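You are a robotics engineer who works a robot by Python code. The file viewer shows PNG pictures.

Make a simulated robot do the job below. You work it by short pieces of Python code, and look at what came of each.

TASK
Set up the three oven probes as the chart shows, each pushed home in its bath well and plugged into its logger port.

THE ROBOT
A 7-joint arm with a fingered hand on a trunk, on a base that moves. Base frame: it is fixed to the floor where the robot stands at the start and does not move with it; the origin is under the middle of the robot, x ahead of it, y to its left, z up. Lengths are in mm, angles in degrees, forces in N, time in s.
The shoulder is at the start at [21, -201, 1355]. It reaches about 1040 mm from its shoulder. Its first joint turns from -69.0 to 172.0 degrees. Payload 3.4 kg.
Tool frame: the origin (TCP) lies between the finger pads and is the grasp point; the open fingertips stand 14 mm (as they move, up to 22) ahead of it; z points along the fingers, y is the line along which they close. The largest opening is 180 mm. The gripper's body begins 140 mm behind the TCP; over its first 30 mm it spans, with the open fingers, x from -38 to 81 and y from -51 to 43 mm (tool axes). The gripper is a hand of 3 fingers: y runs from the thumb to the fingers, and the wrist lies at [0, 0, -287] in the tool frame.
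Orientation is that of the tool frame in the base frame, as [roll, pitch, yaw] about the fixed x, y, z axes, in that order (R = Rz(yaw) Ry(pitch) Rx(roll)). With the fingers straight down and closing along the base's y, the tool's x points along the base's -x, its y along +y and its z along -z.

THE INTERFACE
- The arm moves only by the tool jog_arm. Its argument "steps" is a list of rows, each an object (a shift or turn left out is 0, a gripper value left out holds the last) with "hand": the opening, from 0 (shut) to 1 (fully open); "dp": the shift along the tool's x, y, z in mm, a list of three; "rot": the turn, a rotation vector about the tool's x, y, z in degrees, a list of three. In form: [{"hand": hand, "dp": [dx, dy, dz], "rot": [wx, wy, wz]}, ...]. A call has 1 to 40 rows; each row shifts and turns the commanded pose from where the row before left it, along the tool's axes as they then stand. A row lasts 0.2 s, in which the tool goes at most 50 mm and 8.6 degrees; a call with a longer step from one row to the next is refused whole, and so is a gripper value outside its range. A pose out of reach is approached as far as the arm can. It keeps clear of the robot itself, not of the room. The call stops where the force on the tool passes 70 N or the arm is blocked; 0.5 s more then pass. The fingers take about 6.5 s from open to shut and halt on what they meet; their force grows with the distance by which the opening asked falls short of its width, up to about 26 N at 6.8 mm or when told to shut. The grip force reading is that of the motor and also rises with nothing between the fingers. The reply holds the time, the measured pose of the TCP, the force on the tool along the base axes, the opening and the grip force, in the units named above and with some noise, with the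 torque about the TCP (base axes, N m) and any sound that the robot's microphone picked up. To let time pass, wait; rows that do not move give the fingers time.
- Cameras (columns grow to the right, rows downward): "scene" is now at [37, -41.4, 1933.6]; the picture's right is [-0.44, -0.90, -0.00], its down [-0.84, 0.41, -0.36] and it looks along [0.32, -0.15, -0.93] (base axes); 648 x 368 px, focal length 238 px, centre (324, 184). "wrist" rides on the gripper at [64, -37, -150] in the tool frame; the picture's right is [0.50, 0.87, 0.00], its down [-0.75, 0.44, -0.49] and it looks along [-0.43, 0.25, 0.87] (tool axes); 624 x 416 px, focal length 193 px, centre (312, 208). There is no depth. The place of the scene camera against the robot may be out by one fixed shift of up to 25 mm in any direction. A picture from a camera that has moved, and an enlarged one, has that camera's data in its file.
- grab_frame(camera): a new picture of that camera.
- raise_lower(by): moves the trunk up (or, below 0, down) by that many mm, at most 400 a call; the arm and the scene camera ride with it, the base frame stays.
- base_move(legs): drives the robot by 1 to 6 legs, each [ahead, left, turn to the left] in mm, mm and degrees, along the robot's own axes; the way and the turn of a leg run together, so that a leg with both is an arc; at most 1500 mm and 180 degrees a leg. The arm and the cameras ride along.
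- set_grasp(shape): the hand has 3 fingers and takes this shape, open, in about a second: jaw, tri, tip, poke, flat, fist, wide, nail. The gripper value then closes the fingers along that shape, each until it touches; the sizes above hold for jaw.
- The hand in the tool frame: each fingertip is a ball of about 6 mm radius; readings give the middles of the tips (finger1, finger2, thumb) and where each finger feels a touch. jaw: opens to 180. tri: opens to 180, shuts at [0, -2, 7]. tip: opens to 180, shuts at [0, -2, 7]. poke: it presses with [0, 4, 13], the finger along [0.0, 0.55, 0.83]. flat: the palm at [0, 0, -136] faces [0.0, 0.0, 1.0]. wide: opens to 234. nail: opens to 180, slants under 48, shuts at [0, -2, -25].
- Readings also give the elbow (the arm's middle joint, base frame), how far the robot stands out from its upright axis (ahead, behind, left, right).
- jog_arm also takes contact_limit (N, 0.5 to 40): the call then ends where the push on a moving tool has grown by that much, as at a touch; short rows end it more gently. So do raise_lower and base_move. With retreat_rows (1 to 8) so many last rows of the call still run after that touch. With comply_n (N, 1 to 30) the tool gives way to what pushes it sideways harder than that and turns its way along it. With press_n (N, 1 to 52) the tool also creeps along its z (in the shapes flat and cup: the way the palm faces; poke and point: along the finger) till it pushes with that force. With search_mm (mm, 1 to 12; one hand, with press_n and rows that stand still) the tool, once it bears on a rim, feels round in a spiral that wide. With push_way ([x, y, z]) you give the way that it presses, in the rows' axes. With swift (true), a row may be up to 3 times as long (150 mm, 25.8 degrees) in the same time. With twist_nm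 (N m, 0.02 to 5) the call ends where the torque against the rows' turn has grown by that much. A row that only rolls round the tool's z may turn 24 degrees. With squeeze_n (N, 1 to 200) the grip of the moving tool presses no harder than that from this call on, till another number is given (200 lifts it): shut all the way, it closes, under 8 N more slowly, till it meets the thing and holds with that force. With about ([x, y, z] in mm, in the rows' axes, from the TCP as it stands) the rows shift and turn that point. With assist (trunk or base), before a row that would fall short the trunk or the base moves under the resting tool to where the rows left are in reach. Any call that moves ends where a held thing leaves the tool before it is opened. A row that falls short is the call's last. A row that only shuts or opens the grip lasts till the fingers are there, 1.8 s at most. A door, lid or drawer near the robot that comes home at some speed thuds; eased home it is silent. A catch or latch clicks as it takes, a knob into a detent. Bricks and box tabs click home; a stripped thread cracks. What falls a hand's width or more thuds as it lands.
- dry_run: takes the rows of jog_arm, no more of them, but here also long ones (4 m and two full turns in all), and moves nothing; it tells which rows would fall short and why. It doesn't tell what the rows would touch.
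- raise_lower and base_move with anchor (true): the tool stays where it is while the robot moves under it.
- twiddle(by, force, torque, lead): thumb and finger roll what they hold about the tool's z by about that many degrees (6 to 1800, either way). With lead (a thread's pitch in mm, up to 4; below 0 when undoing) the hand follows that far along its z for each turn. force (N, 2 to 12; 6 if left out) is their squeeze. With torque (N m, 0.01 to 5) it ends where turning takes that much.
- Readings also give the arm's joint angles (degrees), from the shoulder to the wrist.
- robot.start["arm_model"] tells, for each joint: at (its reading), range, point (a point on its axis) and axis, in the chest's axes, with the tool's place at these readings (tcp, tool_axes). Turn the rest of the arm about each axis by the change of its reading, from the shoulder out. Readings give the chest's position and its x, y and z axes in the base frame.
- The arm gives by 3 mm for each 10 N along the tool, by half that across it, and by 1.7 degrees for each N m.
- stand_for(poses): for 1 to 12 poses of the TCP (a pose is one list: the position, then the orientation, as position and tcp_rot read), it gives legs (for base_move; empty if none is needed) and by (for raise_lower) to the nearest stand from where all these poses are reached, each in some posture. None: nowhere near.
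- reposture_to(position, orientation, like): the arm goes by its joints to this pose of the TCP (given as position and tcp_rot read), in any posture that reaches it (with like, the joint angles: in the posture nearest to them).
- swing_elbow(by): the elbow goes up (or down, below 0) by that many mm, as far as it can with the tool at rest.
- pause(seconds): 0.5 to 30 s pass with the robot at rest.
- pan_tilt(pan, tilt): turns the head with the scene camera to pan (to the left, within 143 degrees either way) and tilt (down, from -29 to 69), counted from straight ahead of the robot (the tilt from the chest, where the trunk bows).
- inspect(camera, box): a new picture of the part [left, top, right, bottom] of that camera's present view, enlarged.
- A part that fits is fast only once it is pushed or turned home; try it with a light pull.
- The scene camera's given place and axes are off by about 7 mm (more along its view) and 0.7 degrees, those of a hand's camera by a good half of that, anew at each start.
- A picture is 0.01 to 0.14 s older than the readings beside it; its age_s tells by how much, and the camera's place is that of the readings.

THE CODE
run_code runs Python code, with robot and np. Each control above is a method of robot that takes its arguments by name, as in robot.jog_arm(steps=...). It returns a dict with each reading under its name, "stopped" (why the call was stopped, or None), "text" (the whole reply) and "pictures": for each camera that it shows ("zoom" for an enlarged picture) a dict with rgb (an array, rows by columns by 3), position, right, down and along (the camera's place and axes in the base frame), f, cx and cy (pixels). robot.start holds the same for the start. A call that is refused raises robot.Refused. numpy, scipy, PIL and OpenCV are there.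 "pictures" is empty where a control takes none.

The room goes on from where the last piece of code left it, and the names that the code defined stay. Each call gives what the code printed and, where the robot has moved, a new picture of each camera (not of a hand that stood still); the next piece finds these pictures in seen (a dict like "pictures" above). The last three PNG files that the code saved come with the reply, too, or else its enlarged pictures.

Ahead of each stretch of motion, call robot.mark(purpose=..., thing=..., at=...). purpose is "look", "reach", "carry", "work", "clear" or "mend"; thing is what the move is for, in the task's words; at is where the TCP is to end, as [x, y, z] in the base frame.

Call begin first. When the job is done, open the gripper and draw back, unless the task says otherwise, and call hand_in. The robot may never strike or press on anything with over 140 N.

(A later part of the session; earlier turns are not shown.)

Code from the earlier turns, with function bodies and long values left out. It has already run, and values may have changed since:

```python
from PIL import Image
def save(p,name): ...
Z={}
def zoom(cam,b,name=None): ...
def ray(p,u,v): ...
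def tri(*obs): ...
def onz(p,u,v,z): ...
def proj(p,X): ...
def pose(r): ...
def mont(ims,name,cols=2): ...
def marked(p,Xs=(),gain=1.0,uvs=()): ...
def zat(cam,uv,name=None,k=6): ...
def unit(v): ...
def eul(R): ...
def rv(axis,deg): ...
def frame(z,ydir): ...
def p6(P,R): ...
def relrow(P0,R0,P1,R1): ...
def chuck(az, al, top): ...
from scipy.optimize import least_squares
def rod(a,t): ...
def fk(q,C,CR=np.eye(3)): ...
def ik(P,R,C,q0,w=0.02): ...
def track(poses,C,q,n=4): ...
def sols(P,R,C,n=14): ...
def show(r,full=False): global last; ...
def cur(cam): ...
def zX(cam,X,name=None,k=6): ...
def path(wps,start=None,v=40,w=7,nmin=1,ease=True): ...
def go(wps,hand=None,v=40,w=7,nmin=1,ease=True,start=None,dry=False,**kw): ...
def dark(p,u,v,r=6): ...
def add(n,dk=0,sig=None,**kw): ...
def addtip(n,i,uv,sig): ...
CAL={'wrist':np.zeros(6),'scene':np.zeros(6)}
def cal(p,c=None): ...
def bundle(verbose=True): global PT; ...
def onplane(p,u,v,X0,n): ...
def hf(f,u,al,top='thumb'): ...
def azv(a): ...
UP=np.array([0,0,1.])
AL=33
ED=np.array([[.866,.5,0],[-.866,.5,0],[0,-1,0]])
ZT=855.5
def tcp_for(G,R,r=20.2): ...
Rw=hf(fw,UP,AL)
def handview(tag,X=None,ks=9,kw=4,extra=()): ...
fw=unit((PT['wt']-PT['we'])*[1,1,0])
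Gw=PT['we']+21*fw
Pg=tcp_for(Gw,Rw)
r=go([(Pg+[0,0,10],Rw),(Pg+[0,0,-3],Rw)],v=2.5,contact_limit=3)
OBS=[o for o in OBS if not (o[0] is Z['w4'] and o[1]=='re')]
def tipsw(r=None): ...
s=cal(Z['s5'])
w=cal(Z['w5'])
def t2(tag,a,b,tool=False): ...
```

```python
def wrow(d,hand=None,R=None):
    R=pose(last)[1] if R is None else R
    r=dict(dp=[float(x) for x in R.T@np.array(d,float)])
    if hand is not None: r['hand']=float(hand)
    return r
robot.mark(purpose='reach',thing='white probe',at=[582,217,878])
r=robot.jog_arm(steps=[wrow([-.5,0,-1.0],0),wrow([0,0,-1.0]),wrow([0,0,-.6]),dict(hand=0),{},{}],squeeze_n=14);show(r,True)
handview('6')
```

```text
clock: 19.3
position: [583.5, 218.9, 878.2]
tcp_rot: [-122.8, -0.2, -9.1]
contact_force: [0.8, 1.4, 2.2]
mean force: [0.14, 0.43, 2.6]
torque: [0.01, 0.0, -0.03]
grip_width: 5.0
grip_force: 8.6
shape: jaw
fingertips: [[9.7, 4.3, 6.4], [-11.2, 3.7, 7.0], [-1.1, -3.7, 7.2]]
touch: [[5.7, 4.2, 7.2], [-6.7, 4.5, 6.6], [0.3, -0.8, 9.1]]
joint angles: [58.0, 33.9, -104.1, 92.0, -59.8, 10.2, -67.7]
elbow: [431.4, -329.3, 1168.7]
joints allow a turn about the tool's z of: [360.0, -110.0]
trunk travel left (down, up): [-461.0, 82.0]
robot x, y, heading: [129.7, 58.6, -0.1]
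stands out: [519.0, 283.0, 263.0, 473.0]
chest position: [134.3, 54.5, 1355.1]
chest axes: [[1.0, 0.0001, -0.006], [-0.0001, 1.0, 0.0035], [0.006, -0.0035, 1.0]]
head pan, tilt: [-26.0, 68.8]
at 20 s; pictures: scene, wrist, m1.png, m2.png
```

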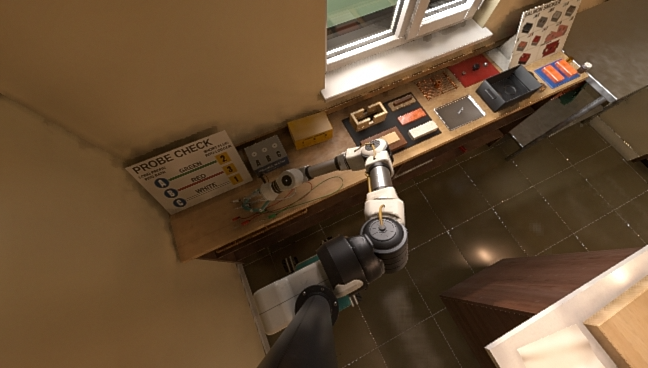

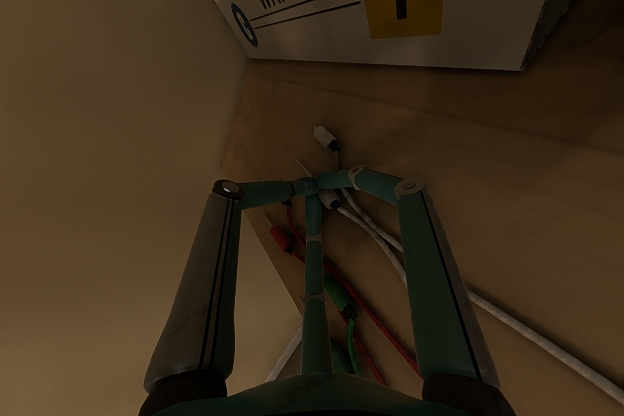

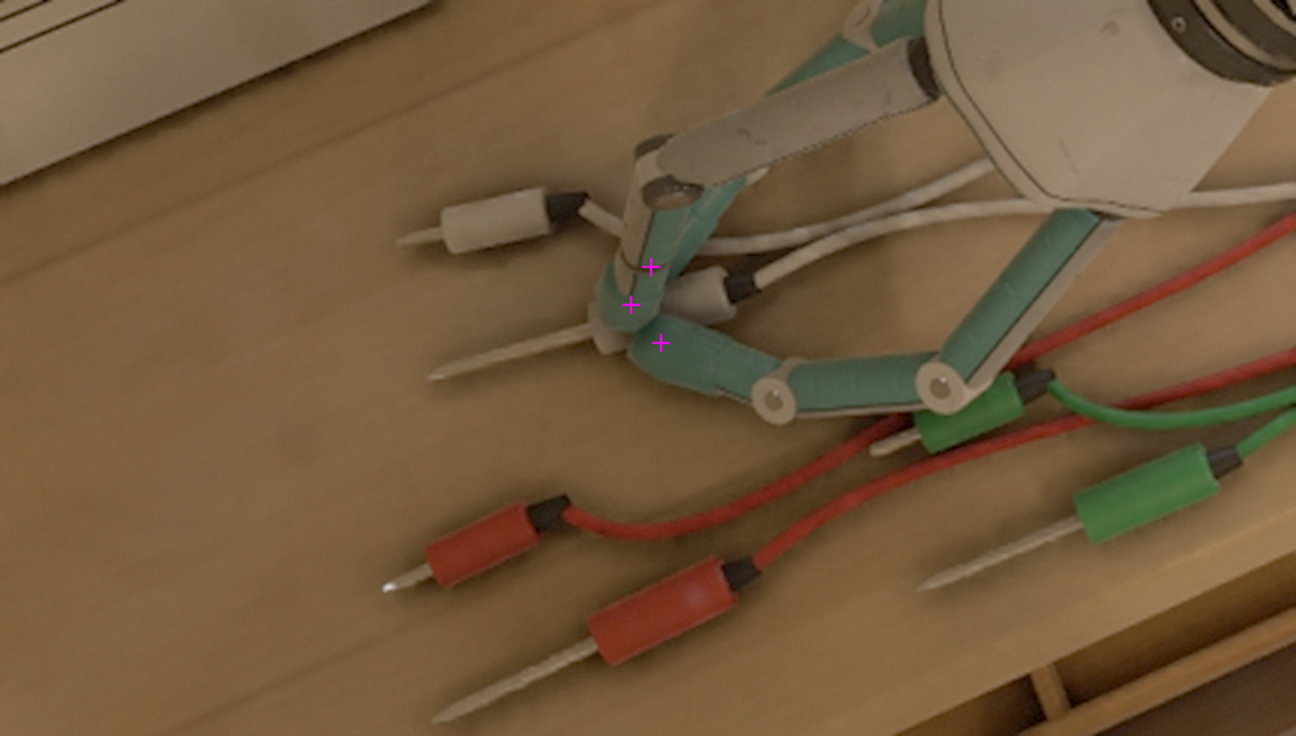

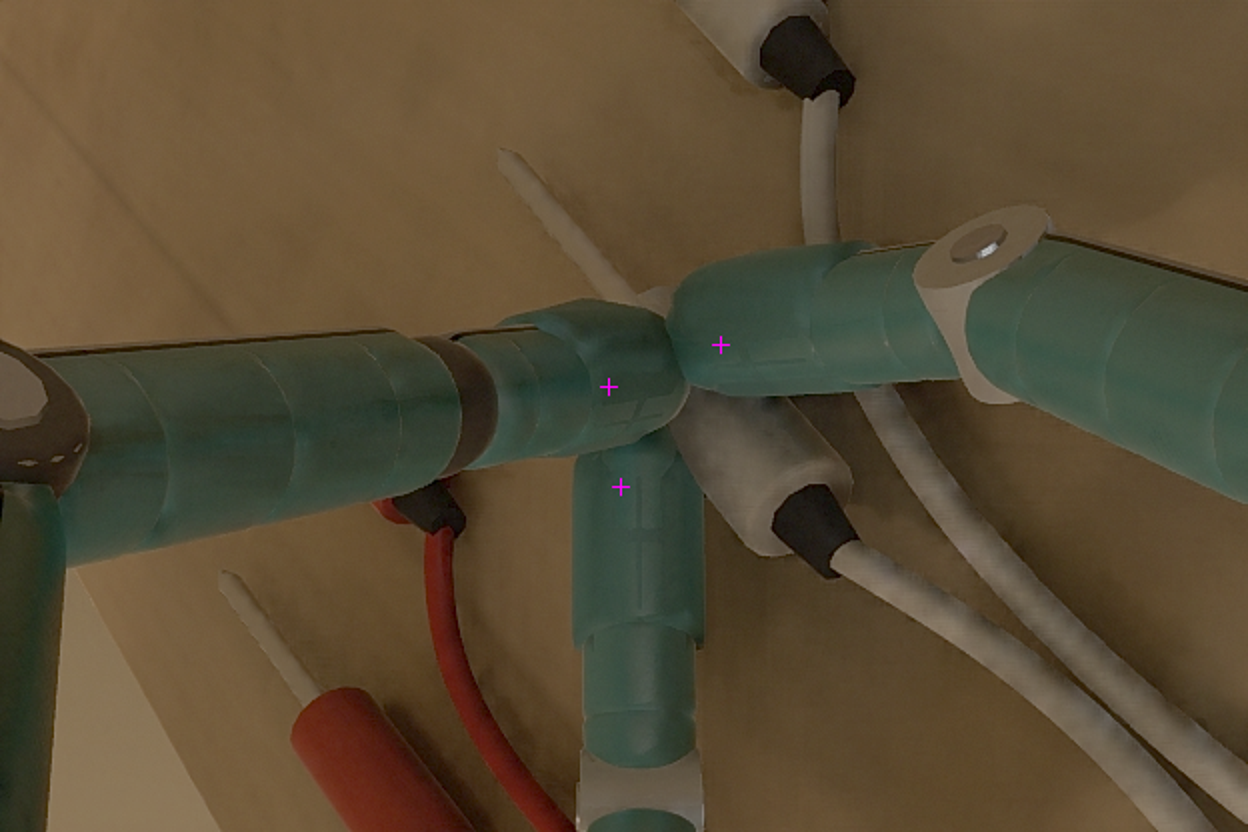

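```python
P,R=pose(last);AL=35
Rw=hf(azv(82),UP,AL)
Pn=P-9*R[:,0]+12*fw+[0,0,2]
robot.mark(purpose='mend',thing='white probe',at=[float(x) for x in Pn])
r=go([(P+[0,0,4]-2*R[:,0]+2*fw,R),(Pn+[0,0,1.5],Rw)],v=6);print(r['text'])
handview('7')
```

```text
t 21.5 stop stopped in row 5: the held thing left the tool; the commanded pose is now the measured one | P [576.9, 232.3, 882.5] [-125.2, 0.4, -8.1] F [0.5, 0.6, 2.3] T [0.02, 0.02, -0.01] w 1.1 gf 6.3 
 tips [[7.7, 0.5, 7.2], [-8.5, 2.1, 6.2], [0.8, -1.4, 6.7]] q [65.0, 30.9, -111.3, 92.7, -61.2, 8.3, -60.1] elbow [458.4, -313.6, 1196.2]
  {"joints allow a turn about the tool's z of": [360.0, -120.0], 'stopped in row 5': 'the held thing left the tool; the commanded pose is now the measured one'}
clock: 21.5
position: [576.9, 232.3, 882.5]
tcp_rot: [-125.2, 0.4, -8.1]
contact_force: [0.5, 0.6, 2.3]
torque: [0.02, 0.02, -0.01]
grip_width: 1.1
grip_force: 6.3
shape: jaw
fingertips: [[7.7, 0.5, 7.2], [-8.5, 2.1, 6.2], [0.8, -1.4, 6.7]]
joint angles: [65.0, 30.9, -111.3, 92.7, -61.2, 8.3, -60.1]
elbow: [458.4, -313.6, 1196.2]
joints allow a turn about the tool's z of: [360.0, -120.0]
trunk travel left (down, up): [-461.0, 82.0]
robot x, y, heading: [129.7, 58.6, -0.1]
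stands out: [516.0, 282.0, 263.0, 458.0]
chest position: [134.3, 54.6, 1355.1]
chest axes: [[1.0, 0.0002, -0.0061], [-0.0002, 1.0, 0.0034], [0.0061, -0.0034, 1.0]]
head pan, tilt: [-26.0, 68.8]
stopped in row 5: the held thing left the tool; the commanded pose is now the measured one
at 22 s; pictures: scene, wrist, m1.png, m2.png
```

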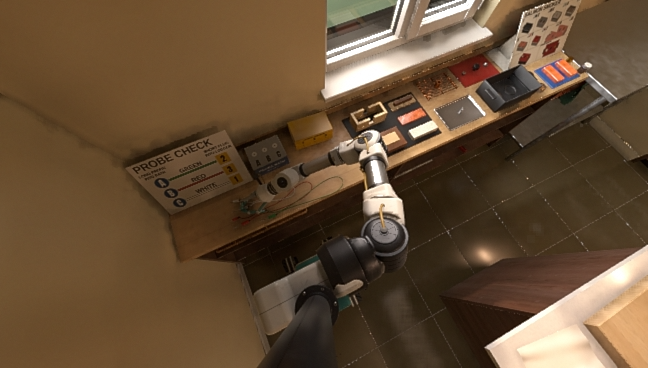

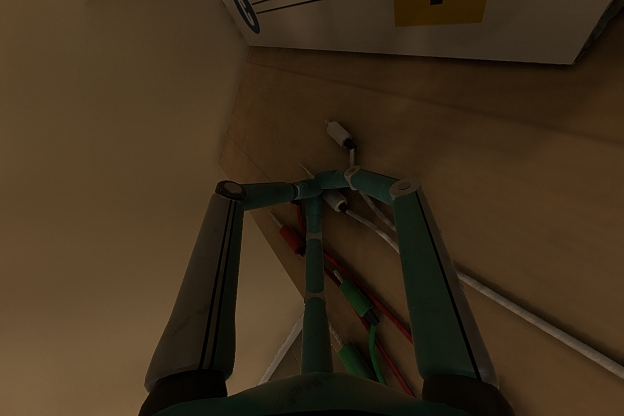

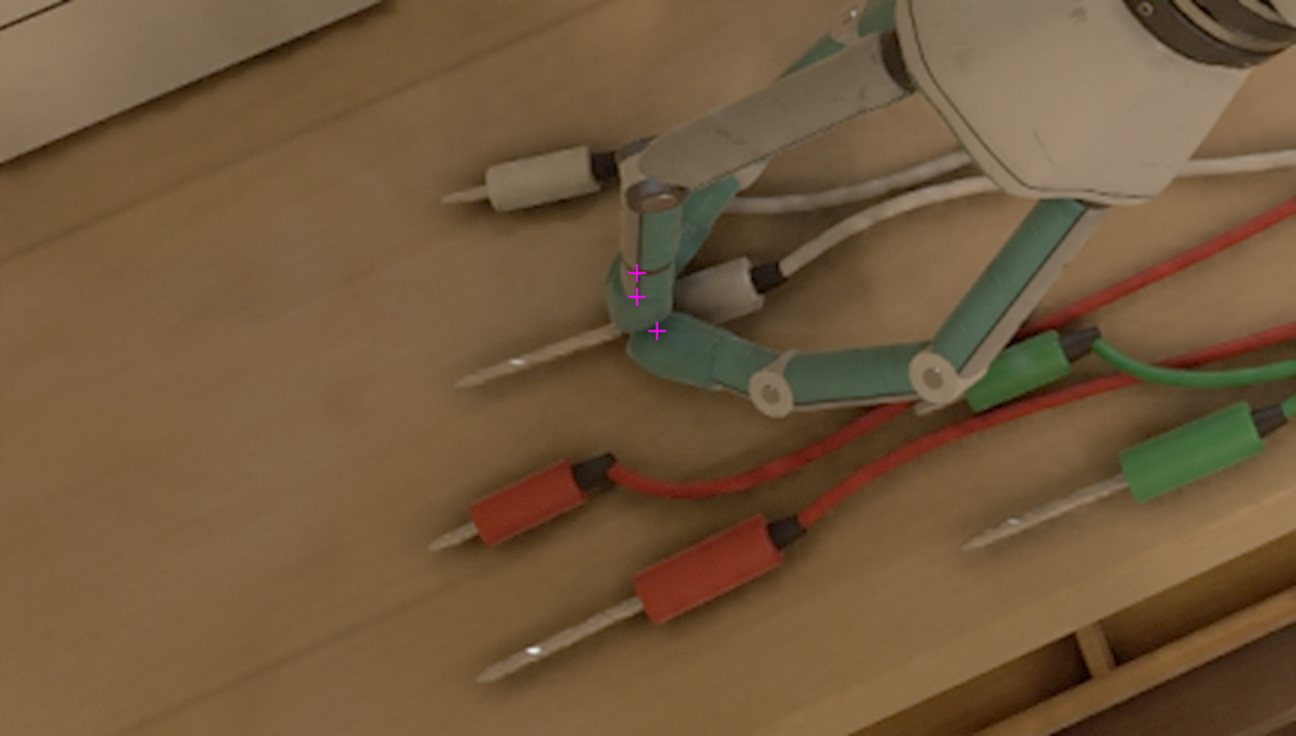

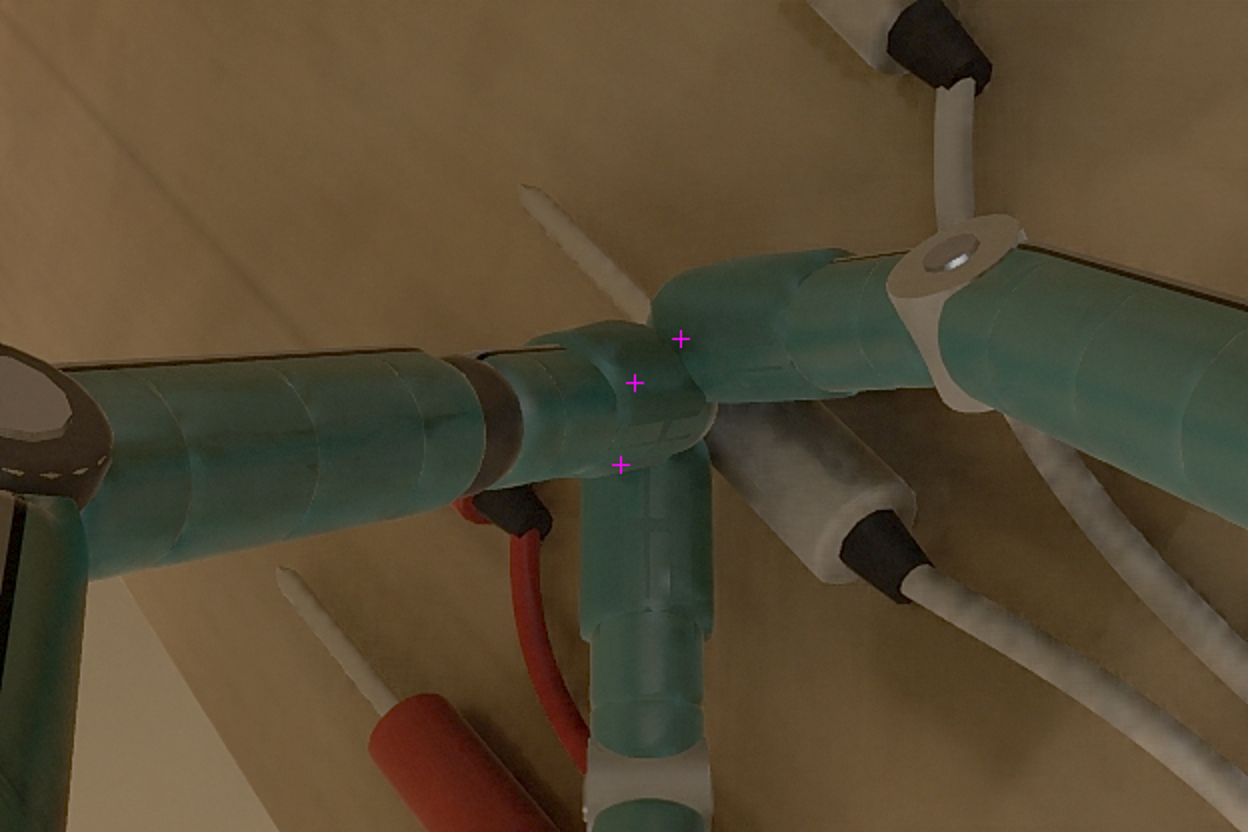

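```python
tp=t2('7',(454,386),(521,185));ex=t2('7',(781,271),(914,581))
w=cal(Z['w7']);s=cal(Z['s7'])
for uv in [(955,95),(953,170),(956,220),(1040,435),(1085,510),(1150,595)]: print('cord',onz(w,uv[0]/2,uv[1]/2,857.5))
print(np.linalg.norm(tp-ex),np.degrees(np.arctan2(*(tp-ex)[1::-1])))
p=zX('scene',tipsw()[1]+[-8,-15,0],'sf2',22);q=zX('wrist',tipsw()[0]+[8,-10,0],'wf1',8)
mont([marked(cal(p),tipsw(),1.9),marked(cal(q),tipsw(),2.2)],'m1.png')
```

```text
[583.6 292.9 862.7] tool [ -1.7 -18.9  61.3] [0.3, 0.3]
[575.5 205.7 862.1] tool [ 2.5 32.  -9.9] [0.5, 0.5]
cord [620.8 235.2 857.5]
cord [613.7 230.4 857.5]
cord [609.3 226.8 857.5]
cord [594.9 203.7 857.5]
cord [591.2 194.8 857.5]
cord [588.1 184.  857.5]
87.63076719760926 84.70043443454274
at 22 s; pictures: m1.png
```

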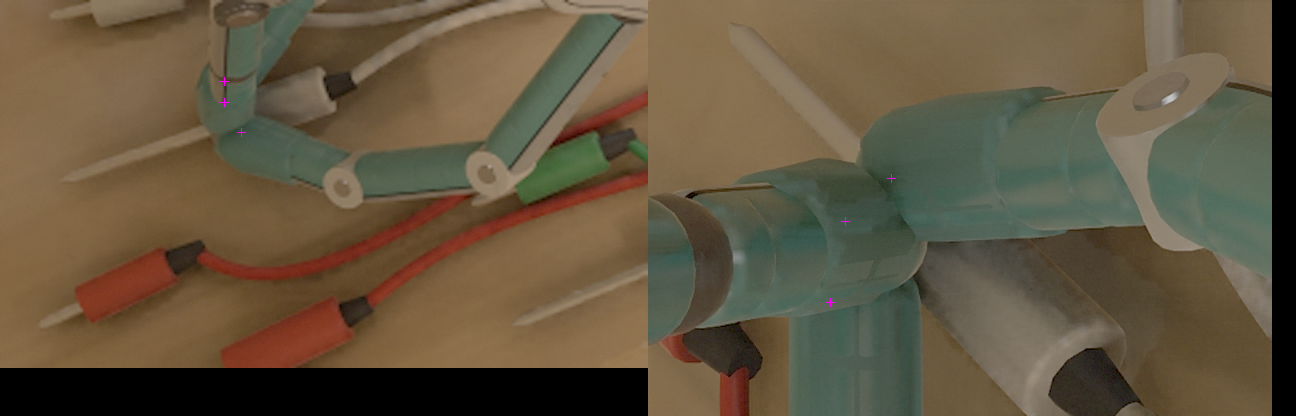

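```python
fw=azv(84.7);AL=36;Rw=hf(fw,UP,AL);Gw=ex+32*fw;Gw[2]=ZT+6.5
Pg=tcp_for(Gw,Rw,21);P,R=pose(last);print(Pg)
robot.mark(purpose='mend',thing='white probe',at=[float(x) for x in Pg])
go([([Pg[0]-.5,Pg[1],887],Rw)],hand=0.16,nmin=5)
r=go([(Pg+[-.5,0,-3],Rw)],v=2,contact_limit=4,ease=False)
print(r.get('touch'),tipsw())
handview('8')
```

```text
[578.5 237.5 875. ]
t 23.0 stop None | P [578.2, 237.0, 885.9] [-125.8, -0.2, -5.6] F [-0.6, -0.7, 0.5] T [-0.02, 0.01, 0.0] w 28.7 gf 0.0 
 tips [[18.7, 11.3, 6.9], [-18.0, 9.8, 7.8], [-0.1, -20.5, 8.2]] q [65.1, 30.0, -109.8, 91.4, -60.9, 11.6, -62.0] elbow [459.1, -307.9, 1196.8]
  {"joints allow a turn about the tool's z of": [360.0, -120.0]}
t 24.8 stop stopped in row 7: the force on the tool changed by as much as was asked; the commanded pose now lies on the row's line, as far along as the tool got | P [579.0, 236.0, 879.4] [-126.0, 0.0, -5.2] F [-0.6, -0.8, 2.2] T [0.0, 0.0, 0.0] w 26.6 gf 0.0 
 tips [[16.6, 9.6, 7.1], [-18.0, 9.8, 7.8], [-0.1, -20.5, 8.2]] q [63.6, 29.8, -108.5, 90.1, -60.5, 13.0, -63.5] elbow [458.3, -305.9, 1190.3]
  {'touch': [[15.4, 13.3, 15.2], [-15.9, 13.0, 15.3], None], "joints allow a turn about the tool's z of": [360.0, -120.0], 'stopped in row 7': "the force on the tool changed by as much as was asked; the commanded pose now lies on the row's line, as far along as the tool got"}
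[[15.4, 13.3, 15.2], [-15.9, 13.0, 15.3], None] [array([595.5, 234.6, 867.5]), array([561.1, 238.2, 866.9]), array([580.6, 254.6, 891.2])]
at 25 s; pictures: scene, wrist, m1.png, m2.png
```

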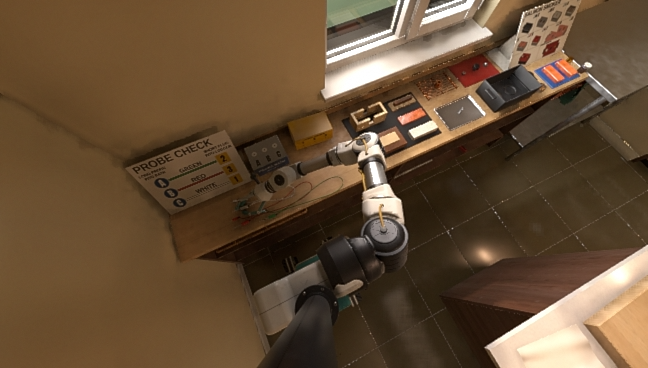

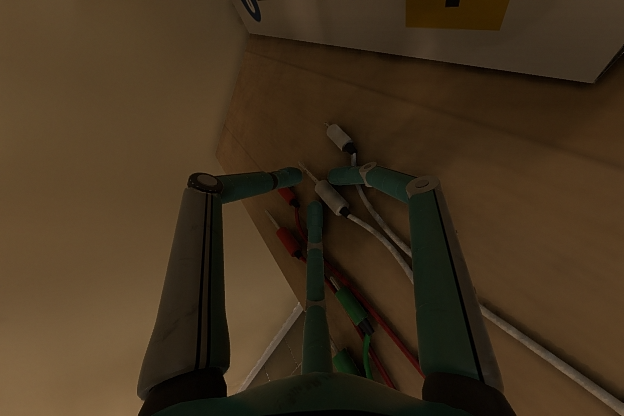

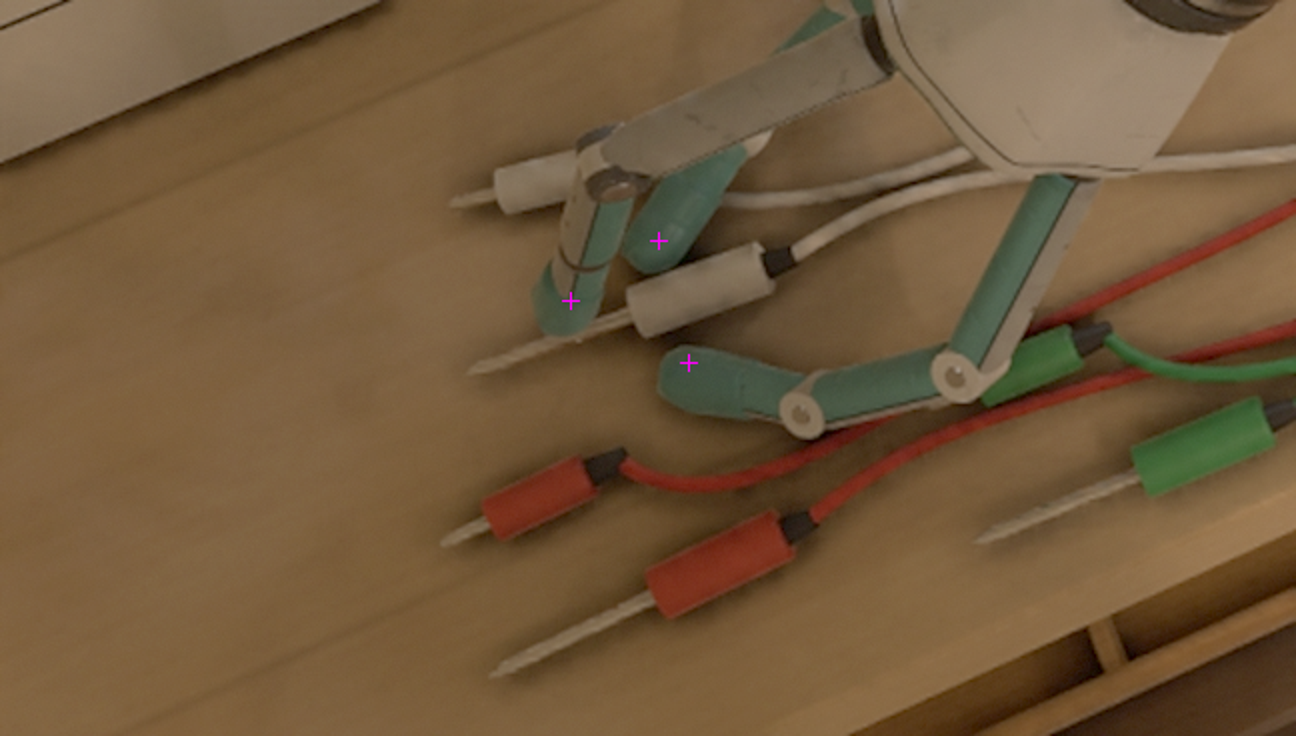

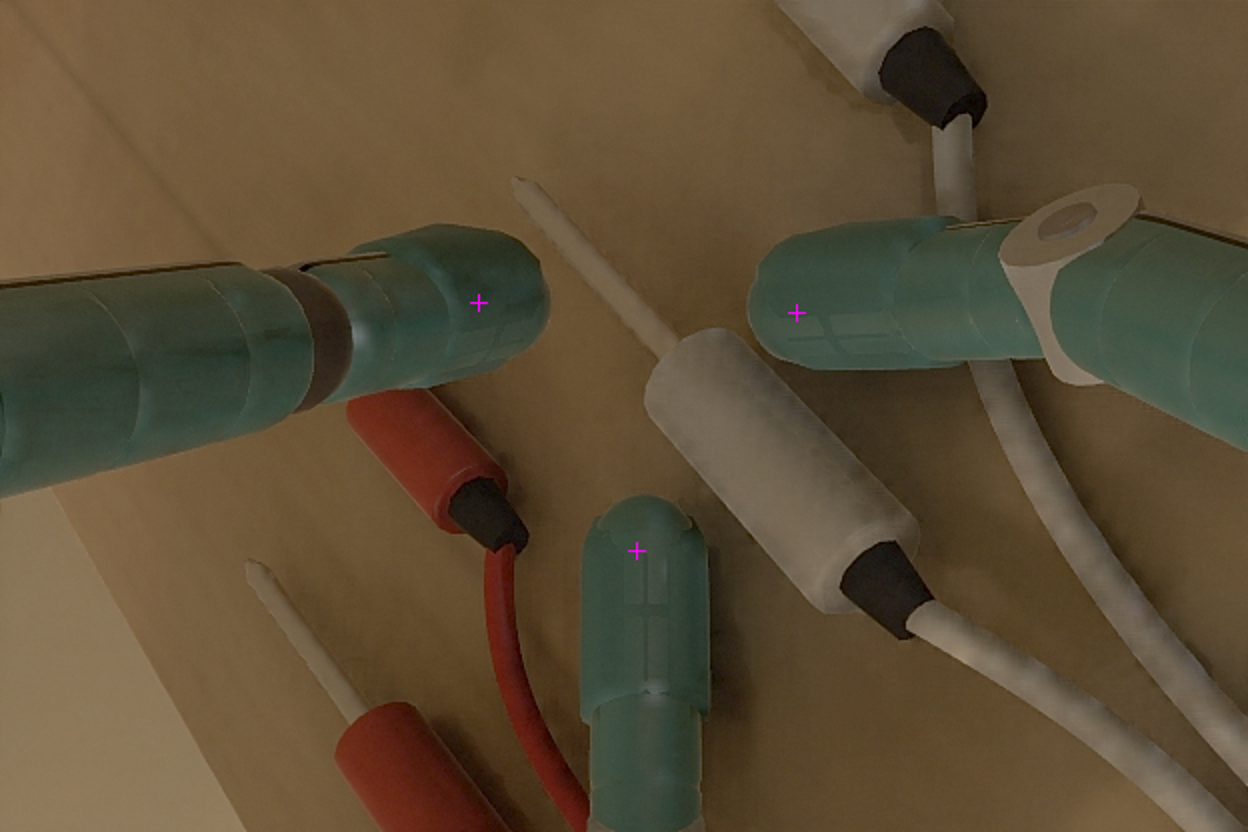

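```python
ZT=859.8
ZC=dict(wt=867,we=867,rt=867,re=867,gt=867,ge=867,wpt=866,rpt=866,gpt=866)
def balls(r=None):
    r=r or last;P,R=pose(r);sl=np.radians(35 if r['grip_width']<60 else 5)
    return [P+R@(np.array(t)+2.5*(np.array([0,0,np.cos(sl)])-e*np.sin(sl))) for t,e in zip(r['fingertips'],ED)]
TOBS=[]
def addtip(n,i,uv,sig): TOBS.append((Z[n],balls(Z[n]['read'])[i],np.array(uv,float),sig))
addtip('w2f1',0,(58,198),8);addtip('w2th',2,(553,186),8);addtip('w2log',1,(433,37),8)
addtip('st',0,(972-648,724-416),3);addtip('st',1,(830-648,514-416),3);addtip('st',2,(1101-648,528-416),3)
addtip('s2hand',2,(336,225),3);addtip('s2hand',0,(290,256),3)
addtip('s3hand',2,(263,578-416),3);addtip('s3hand',0,(311,550-416),3);addtip('s3hand',1,(321,619-416),3)
addtip('s8',0,(326,123),3);addtip('s8',1,(342,190),3);addtip('s8',2,(282,156),3)
addtip('w8',0,(403,150),6);addtip('w8',1,(322.5,274),6);addtip('w8',2,(246,150),6)
add('w8',sig=1.5,rt=(123.5,280));add('s8',rt=(244.5,338.5),gt=(486,271.5),rpt=(220,273),wpt=(224,103),re=(407,260))
def bundle(verbose=True):
    global PT
    names=sorted({o[1] for o in OBS if sum(1 for a in OBS if a[1]==o[1])>1})
    x0=np.r_[CAL['wrist'],CAL['scene'],np.concatenate([tri(*[(cal(o[0]),*o[2]) for o in OBS if o[1]==n])[0] for n in names])]
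    def f(x,raw=False):
        c={'wrist':x[:6],'scene':x[6:12]};X={n:x[12+3*i:15+3*i] for i,n in enumerate(names)};res=[];cache={};lab=[]
        for p,n,uv,s in OBS:
            if n not in X: continue
            if id(p) not in cache: cache[id(p)]=cal(p,c[p['cam']])
            q=cache[id(p)];d=(X[n]-q['position'])@q['along'];s2=np.sqrt(s*s+(p['f']*0.4/d)**2+(p['f']*0.001)**2)
            res.append((proj(q,X[n])-uv)*(d/p['f'] if raw else 1/s2));lab.append((p,n))
        for p,Xk,uv,s in TOBS:
            q=cal(p,c[p['cam']]);res.append((proj(q,Xk)-uv)*(((Xk-q['position'])@q['along'])/p['f'] if raw else 1/s));lab.append((p,'tip'))
        if raw: return np.array(res),lab
        return np.r_[np.concatenate(res),x[:3]/4,x[3:6]/.45,x[6:9]/15,x[9:12]/.7,[(X[n][2]-z)/.6 for n,z in ZC.items() if n in X]]
    s=least_squares(f,x0,loss='soft_l1');CAL['wrist']=s.x[:6];CAL['scene']=s.x[6:12]
    sd=np.sqrt(np.diag(np.linalg.inv(s.jac.T@s.jac)))
    PT={n:s.x[12+3*i:15+3*i] for i,n in enumerate(names)}
    print('cal',np.round(s.x[:12],2).tolist(),'sd',sd[:12],'rms',np.sqrt(np.mean(s.fun**2)))
    if verbose:
        for i,n in enumerate(names): print(n,PT[n],sd[12+3*i:15+3*i])
    res,lab=f(s.x,True);nm={id(v):k for k,v in Z.items()}
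    print([(nm.get(id(l[0])),l[1],e.round(1).tolist()) for e,l in zip(res,lab) if np.linalg.norm(e)>1.2 and (verbose or l[1]!='tip')])
bundle()
tp=t2('8',(466,374),(514,178));ex=t2('8',(793,257),(920,616))
t2('8',(652,246),(806,300));t2('8',(684,380),(645,548));t2('8',(564,312),(492,300));
```

```text
cal [-2.63, 6.62, -1.54, 0.16, -0.25, -0.18, 10.2, 3.82, -8.43, -0.36, 0.01, -0.05] sd [0.8 0.6 1.  0.1 0.1 0.1 5.  4.7 2.3 0.2 0.3 0.1] rms 0.624674819549161
A [775.3  84.1 943.6] [1.3 1.2 1.6]
B [776.2  32.1 943.6] [1.2 1.  1.5]
C [777.  -20.  943.6] [1.2 0.9 1.5]
ge [484.2 101.  866.9] [0.8 0.8 0.6]
gpt [526.1 185.2 866.1] [0.7 0.9 0.6]
gt [487.1 186.4 866.9] [0.8 1.  0.6]
p1 [ 748.9 -153.6  888.1] [1.2 0.9 1.9]
p2 [ 743.5 -213.3  888.1] [1.1 0.7 1.8]
p3 [ 738.  -273.   888.3] [1.1 0.7 1.8]
re [511.  221.6 867. ] [0.9 1.  0.6]
rpt [546.7 308.8 866. ] [0.8 1.  0.5]
rt [508.8 308.7 867.1] [0.8 1.  0.5]
we [581.3 196.1 867. ] [0.6 0.8 0.5]
wpt [633.3 275.2 865.7] [0.8 1.  0.6]
wt [595.3 281.  866.9] [0.7 1.  0.5]
[('w2pl', 'wt', [1.1, 0.6]), ('s8', 'gt', [1.2, -0.4]), ('s8', 'wpt', [3.7, -3.9]), ('w2th', 'tip', [3.5, 0.6]), ('w2log', 'tip', [-0.5, -2.1]), ('st', 'tip', [1.1, -3.9]), ('st', 'tip', [2.4, 0.7]), ('st', 'tip', [-1.6, 0.2]), ('s2hand', 'tip', [-1.6, 0.2]), ('s2hand', 'tip', [1.2, -1.2]), ('s3hand', 'tip', [2.1, 1.9]), ('s3hand', 'tip', [-3.6, 4.1]), ('s3hand', 'tip', [-1.9, 2.4]), ('s8', 'tip', [-0.8, 2.8]), ('s8', 'tip', [-1.6, -2.3]), ('w8', 'tip', [-1.2, 1.2]), ('w8', 'tip', [0.4, -2.2]), ('w8', 'tip', [1.5, 0.2])]
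[585.2 289.  867.6] tool [  1.3 -21.8  50.1] [0.0, 0.0]
[578.1 203.  866.8] tool [  2.   29.6 -19.2] [0.1, 0.1]
[596.5 234.9 868.2] tool [17.5  8.8  6.9] [0.2, 0.2]
[560.1 239.7 865.4] tool [-19.2  10.2   9.8] [0.2, 0.2]
[580.5 255.8 890.5] tool [ -0.3 -20.6   9.5] [0.1, 0.1]
at 25 s; pictures: none, as the robot has not moved
```

```python
OBS=[o for o in OBS if not (o[0] is Z['s8'] and o[1]=='wpt')];bundle(False)
P,R=pose(last);d=-12.5*fw+2.3*R[:,0]
robot.mark(purpose='reach',thing='white probe',at=[float(x) for x in P+d+[0,0,-3]])
rows=[wrow(d/3+[0,0,.5]),wrow(d/3),wrow(d/3+[0,0,-.5]),wrow([0,0,-1.2]),wrow([0,0,-1.0],0.125),{}]
r=robot.jog_arm(steps=rows);show(r);print(tipsw())
handview('9')
```

```text
cal [-2.62, 6.62, -1.49, 0.16, -0.25, -0.18, 10.34, 3.6, -8.44, -0.37, -0.0, -0.05] sd [0.8 0.6 1.  0.1 0.1 0.1 5.  4.7 2.3 0.2 0.3 0.1] rms 0.5782523770333062
[('w2pl', 'wt', [1.1, 0.6]), ('s8', 'gt', [1.2, -0.5])]
t 27.2 stop None | P [579.5, 224.7, 876.5] [-126.0, 0.0, -5.2] F [-0.1, 1.3, 4.3] T [-0.03, -0.02, 0.0] w 22.9 gf 0.1 
 tips [[15.8, 7.8, 6.9], [-15.3, 8.5, 6.9], [0.7, -18.5, 6.2]] q [62.4, 31.5, -107.2, 90.6, -60.3, 14.0, -65.3] elbow [450.3, -312.8, 1185.4]
  {'touch': [[18.7, 15.3, 9.0], [-19.4, 15.2, 9.5], None], "joints allow a turn about the tool's z of": [360.0, -110.0]}
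[array([595.3, 224.3, 866.1]), array([564.3, 226.7, 865.6]), array([581.6, 240.5, 887.8])]
at 27 s; pictures: scene, wrist, m1.png, m2.png
```

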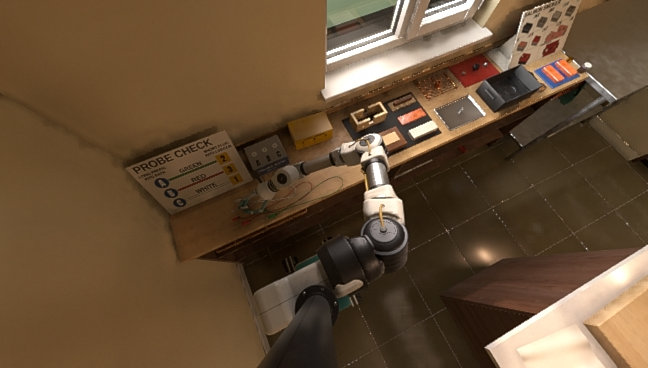

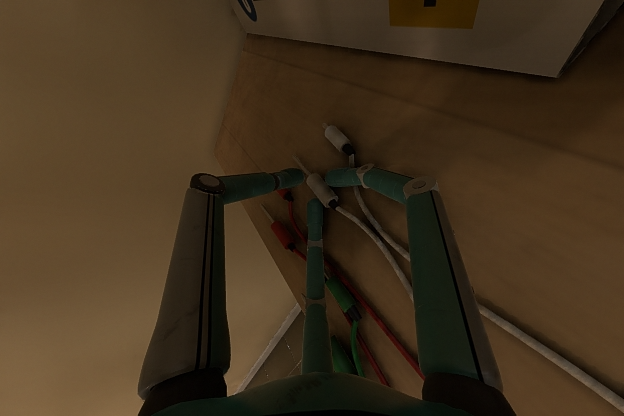

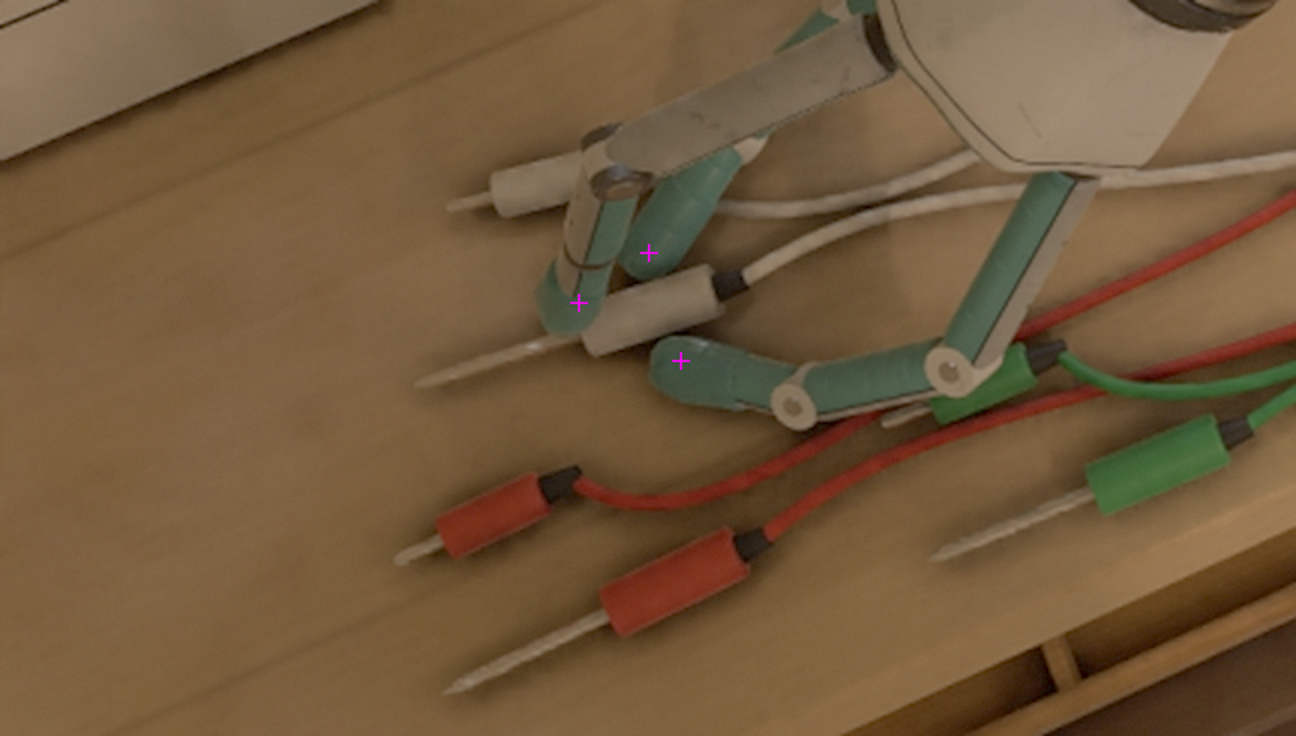

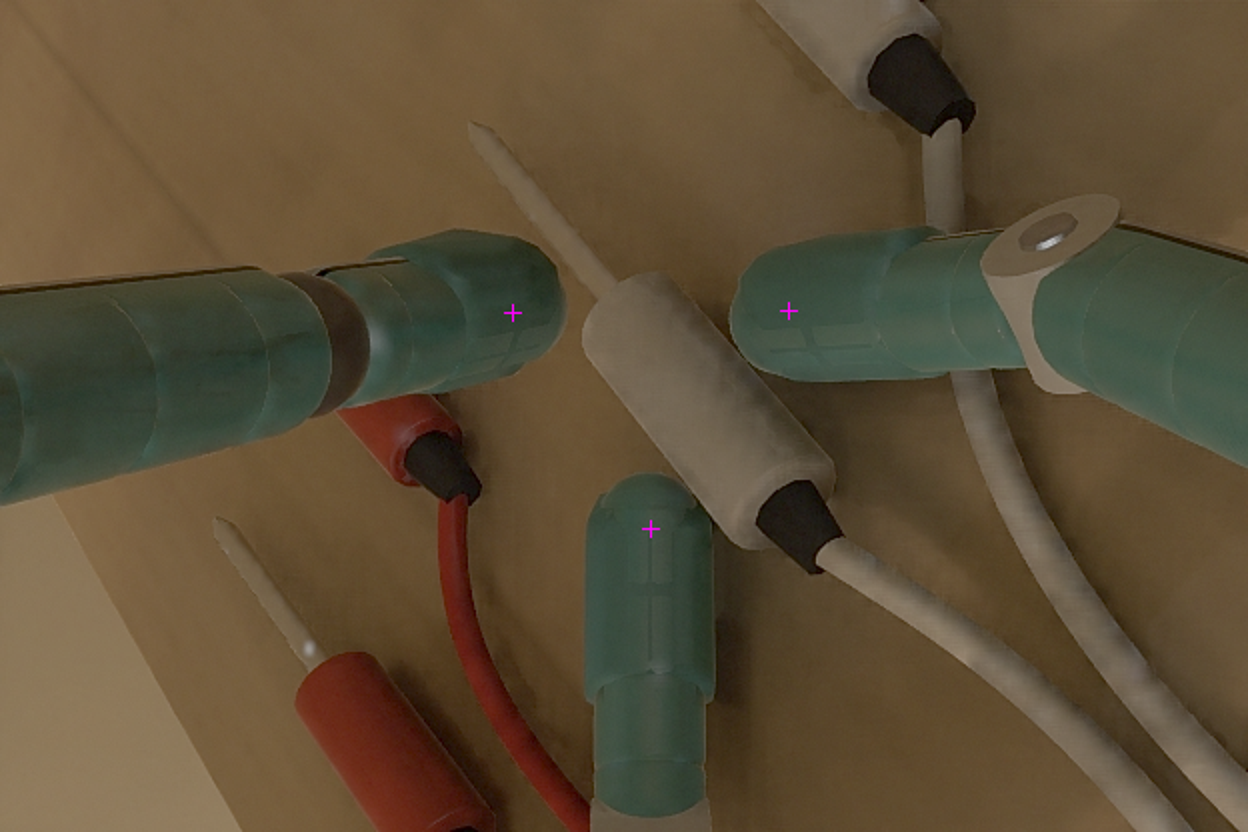

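```python
rows=[wrow([0,0,-1.3]),wrow([0,0,-1.2],0.085),wrow([0,0,-.4]),dict(hand=0),{}]
r=robot.jog_arm(steps=rows,squeeze_n=16);show(r);print(tipsw())
handview('10')
```

```text
t 28.7 stop None | P [580.6, 223.5, 873.7] [-126.0, 0.0, -5.2] F [-0.1, -0.7, 3.2] T [0.02, 0.01, 0.02] w 16.8 gf 16.3 
 tips [[10.0, 0.5, 4.7], [-10.0, 1.6, 5.2], [0.4, -7.6, 2.8]] q [61.8, 31.5, -106.8, 90.1, -60.2, 14.2, -65.9] elbow [448.3, -318.9, 1182.5]
  {'mean force': [0.43, -1.2, 2.59], 'touch': [[6.6, 1.6, 6.4], [-7.1, 3.3, 6.6], [-0.3, -4.4, 6.1]], "joints allow a turn about the tool's z of": [360.0, -110.0]}
[array([590.9, 226.1, 870.5]), array([570.9, 227.7, 869.3]), array([581.6, 230.2, 878.2])]
at 29 s; pictures: scene, wrist, m1.png, m2.png
```

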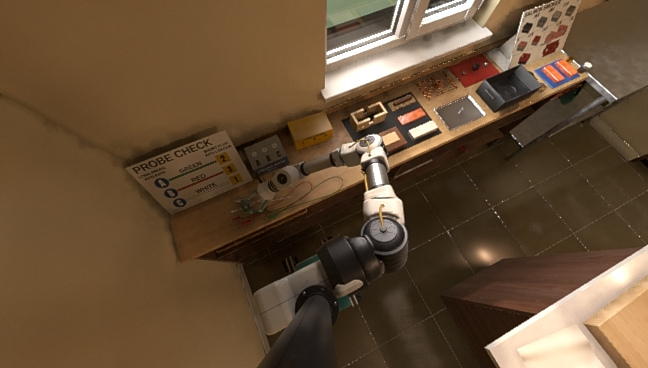

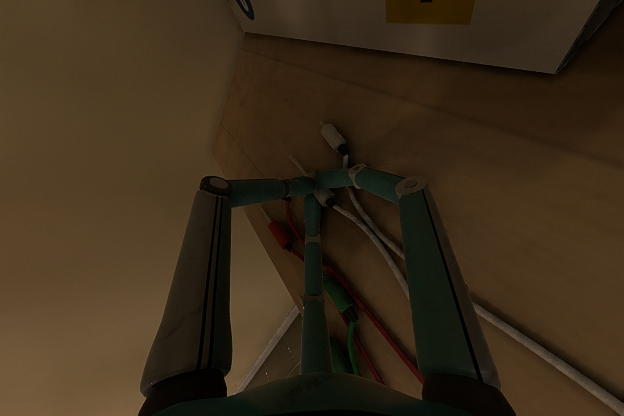

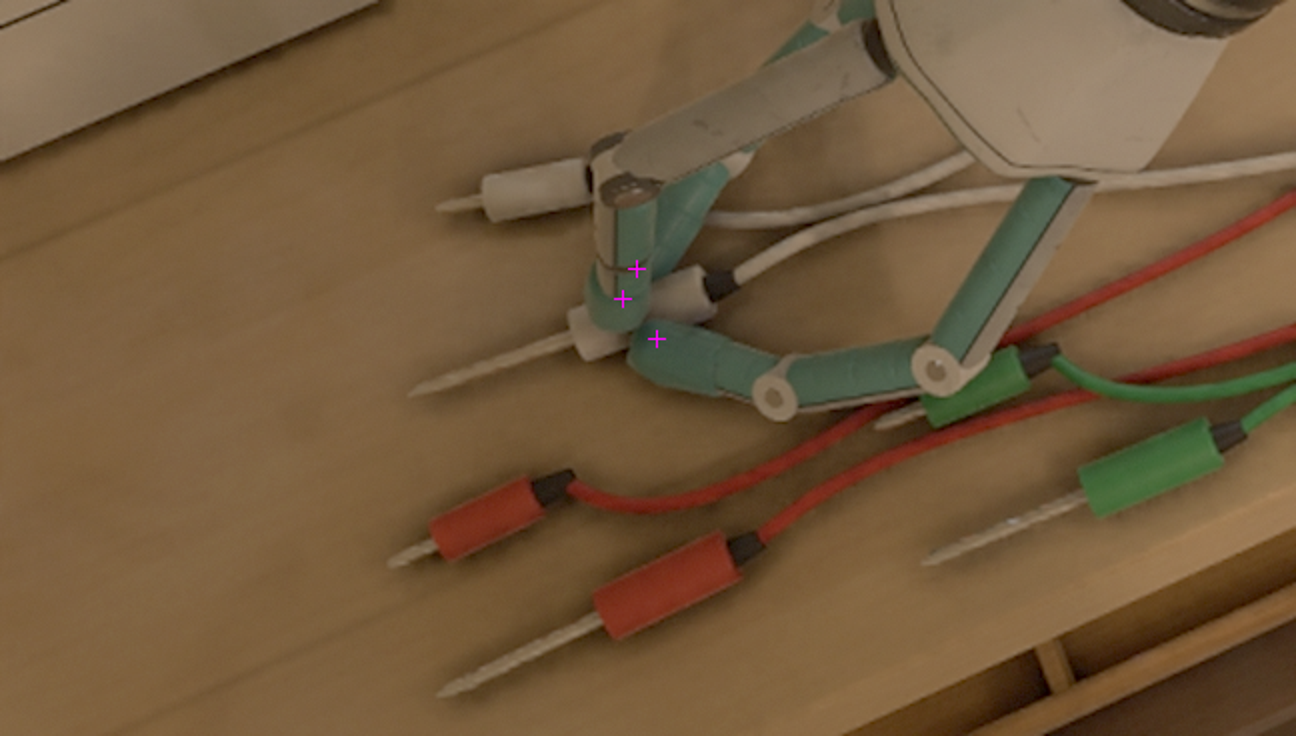

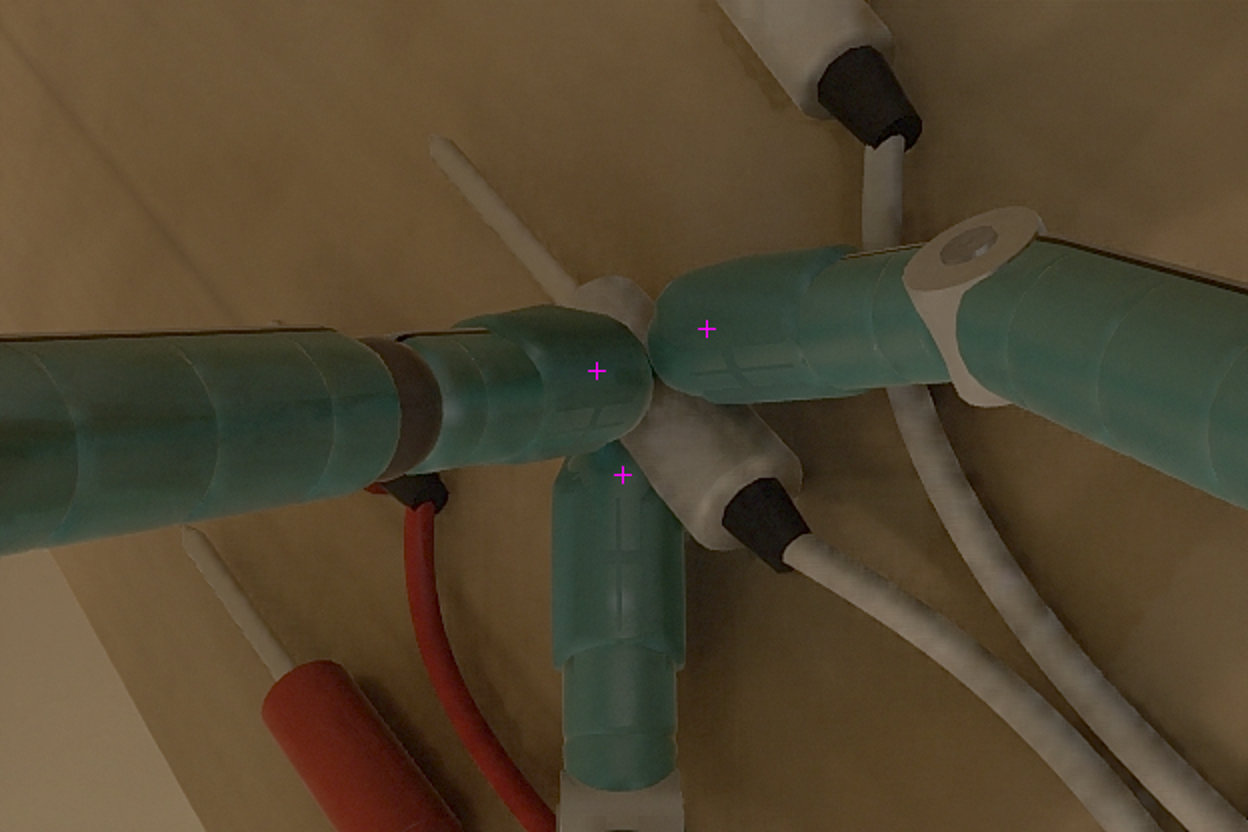

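```python
P,R=pose(last)
robot.mark(purpose='carry',thing='white probe',at=[777,-20,1020])
r=go([(P+[0,0,25],R)],v=8);print(tipsw())
handview('11')
```

```text
t 30.2 stop stopped in row 5: the held thing left the tool; the commanded pose is now the measured one | P [580.3, 223.7, 896.2] [-126.1, 0.0, -5.3] F [0.4, -0.9, -0.5] T [-0.01, -0.04, 0.0] w 0.9 gf 0.0 
 tips [[6.1, 2.6, 8.6], [-5.9, 2.9, 8.4], [0.1, -6.9, 7.6]] q [65.6, 32.0, -108.8, 92.7, -61.2, 13.6, -61.9] elbow [458.2, -318.7, 1201.8]
  {"joints allow a turn about the tool's z of": [360.0, -120.0], 'stopped in row 5': 'the held thing left the tool; the commanded pose is now the measured one'}
[array([586.9, 228.5, 889. ]), array([574.9, 229.3, 888.9]), array([581.3, 233.9, 897.3])]
at 30 s; pictures: scene, wrist, m1.png, m2.png
```

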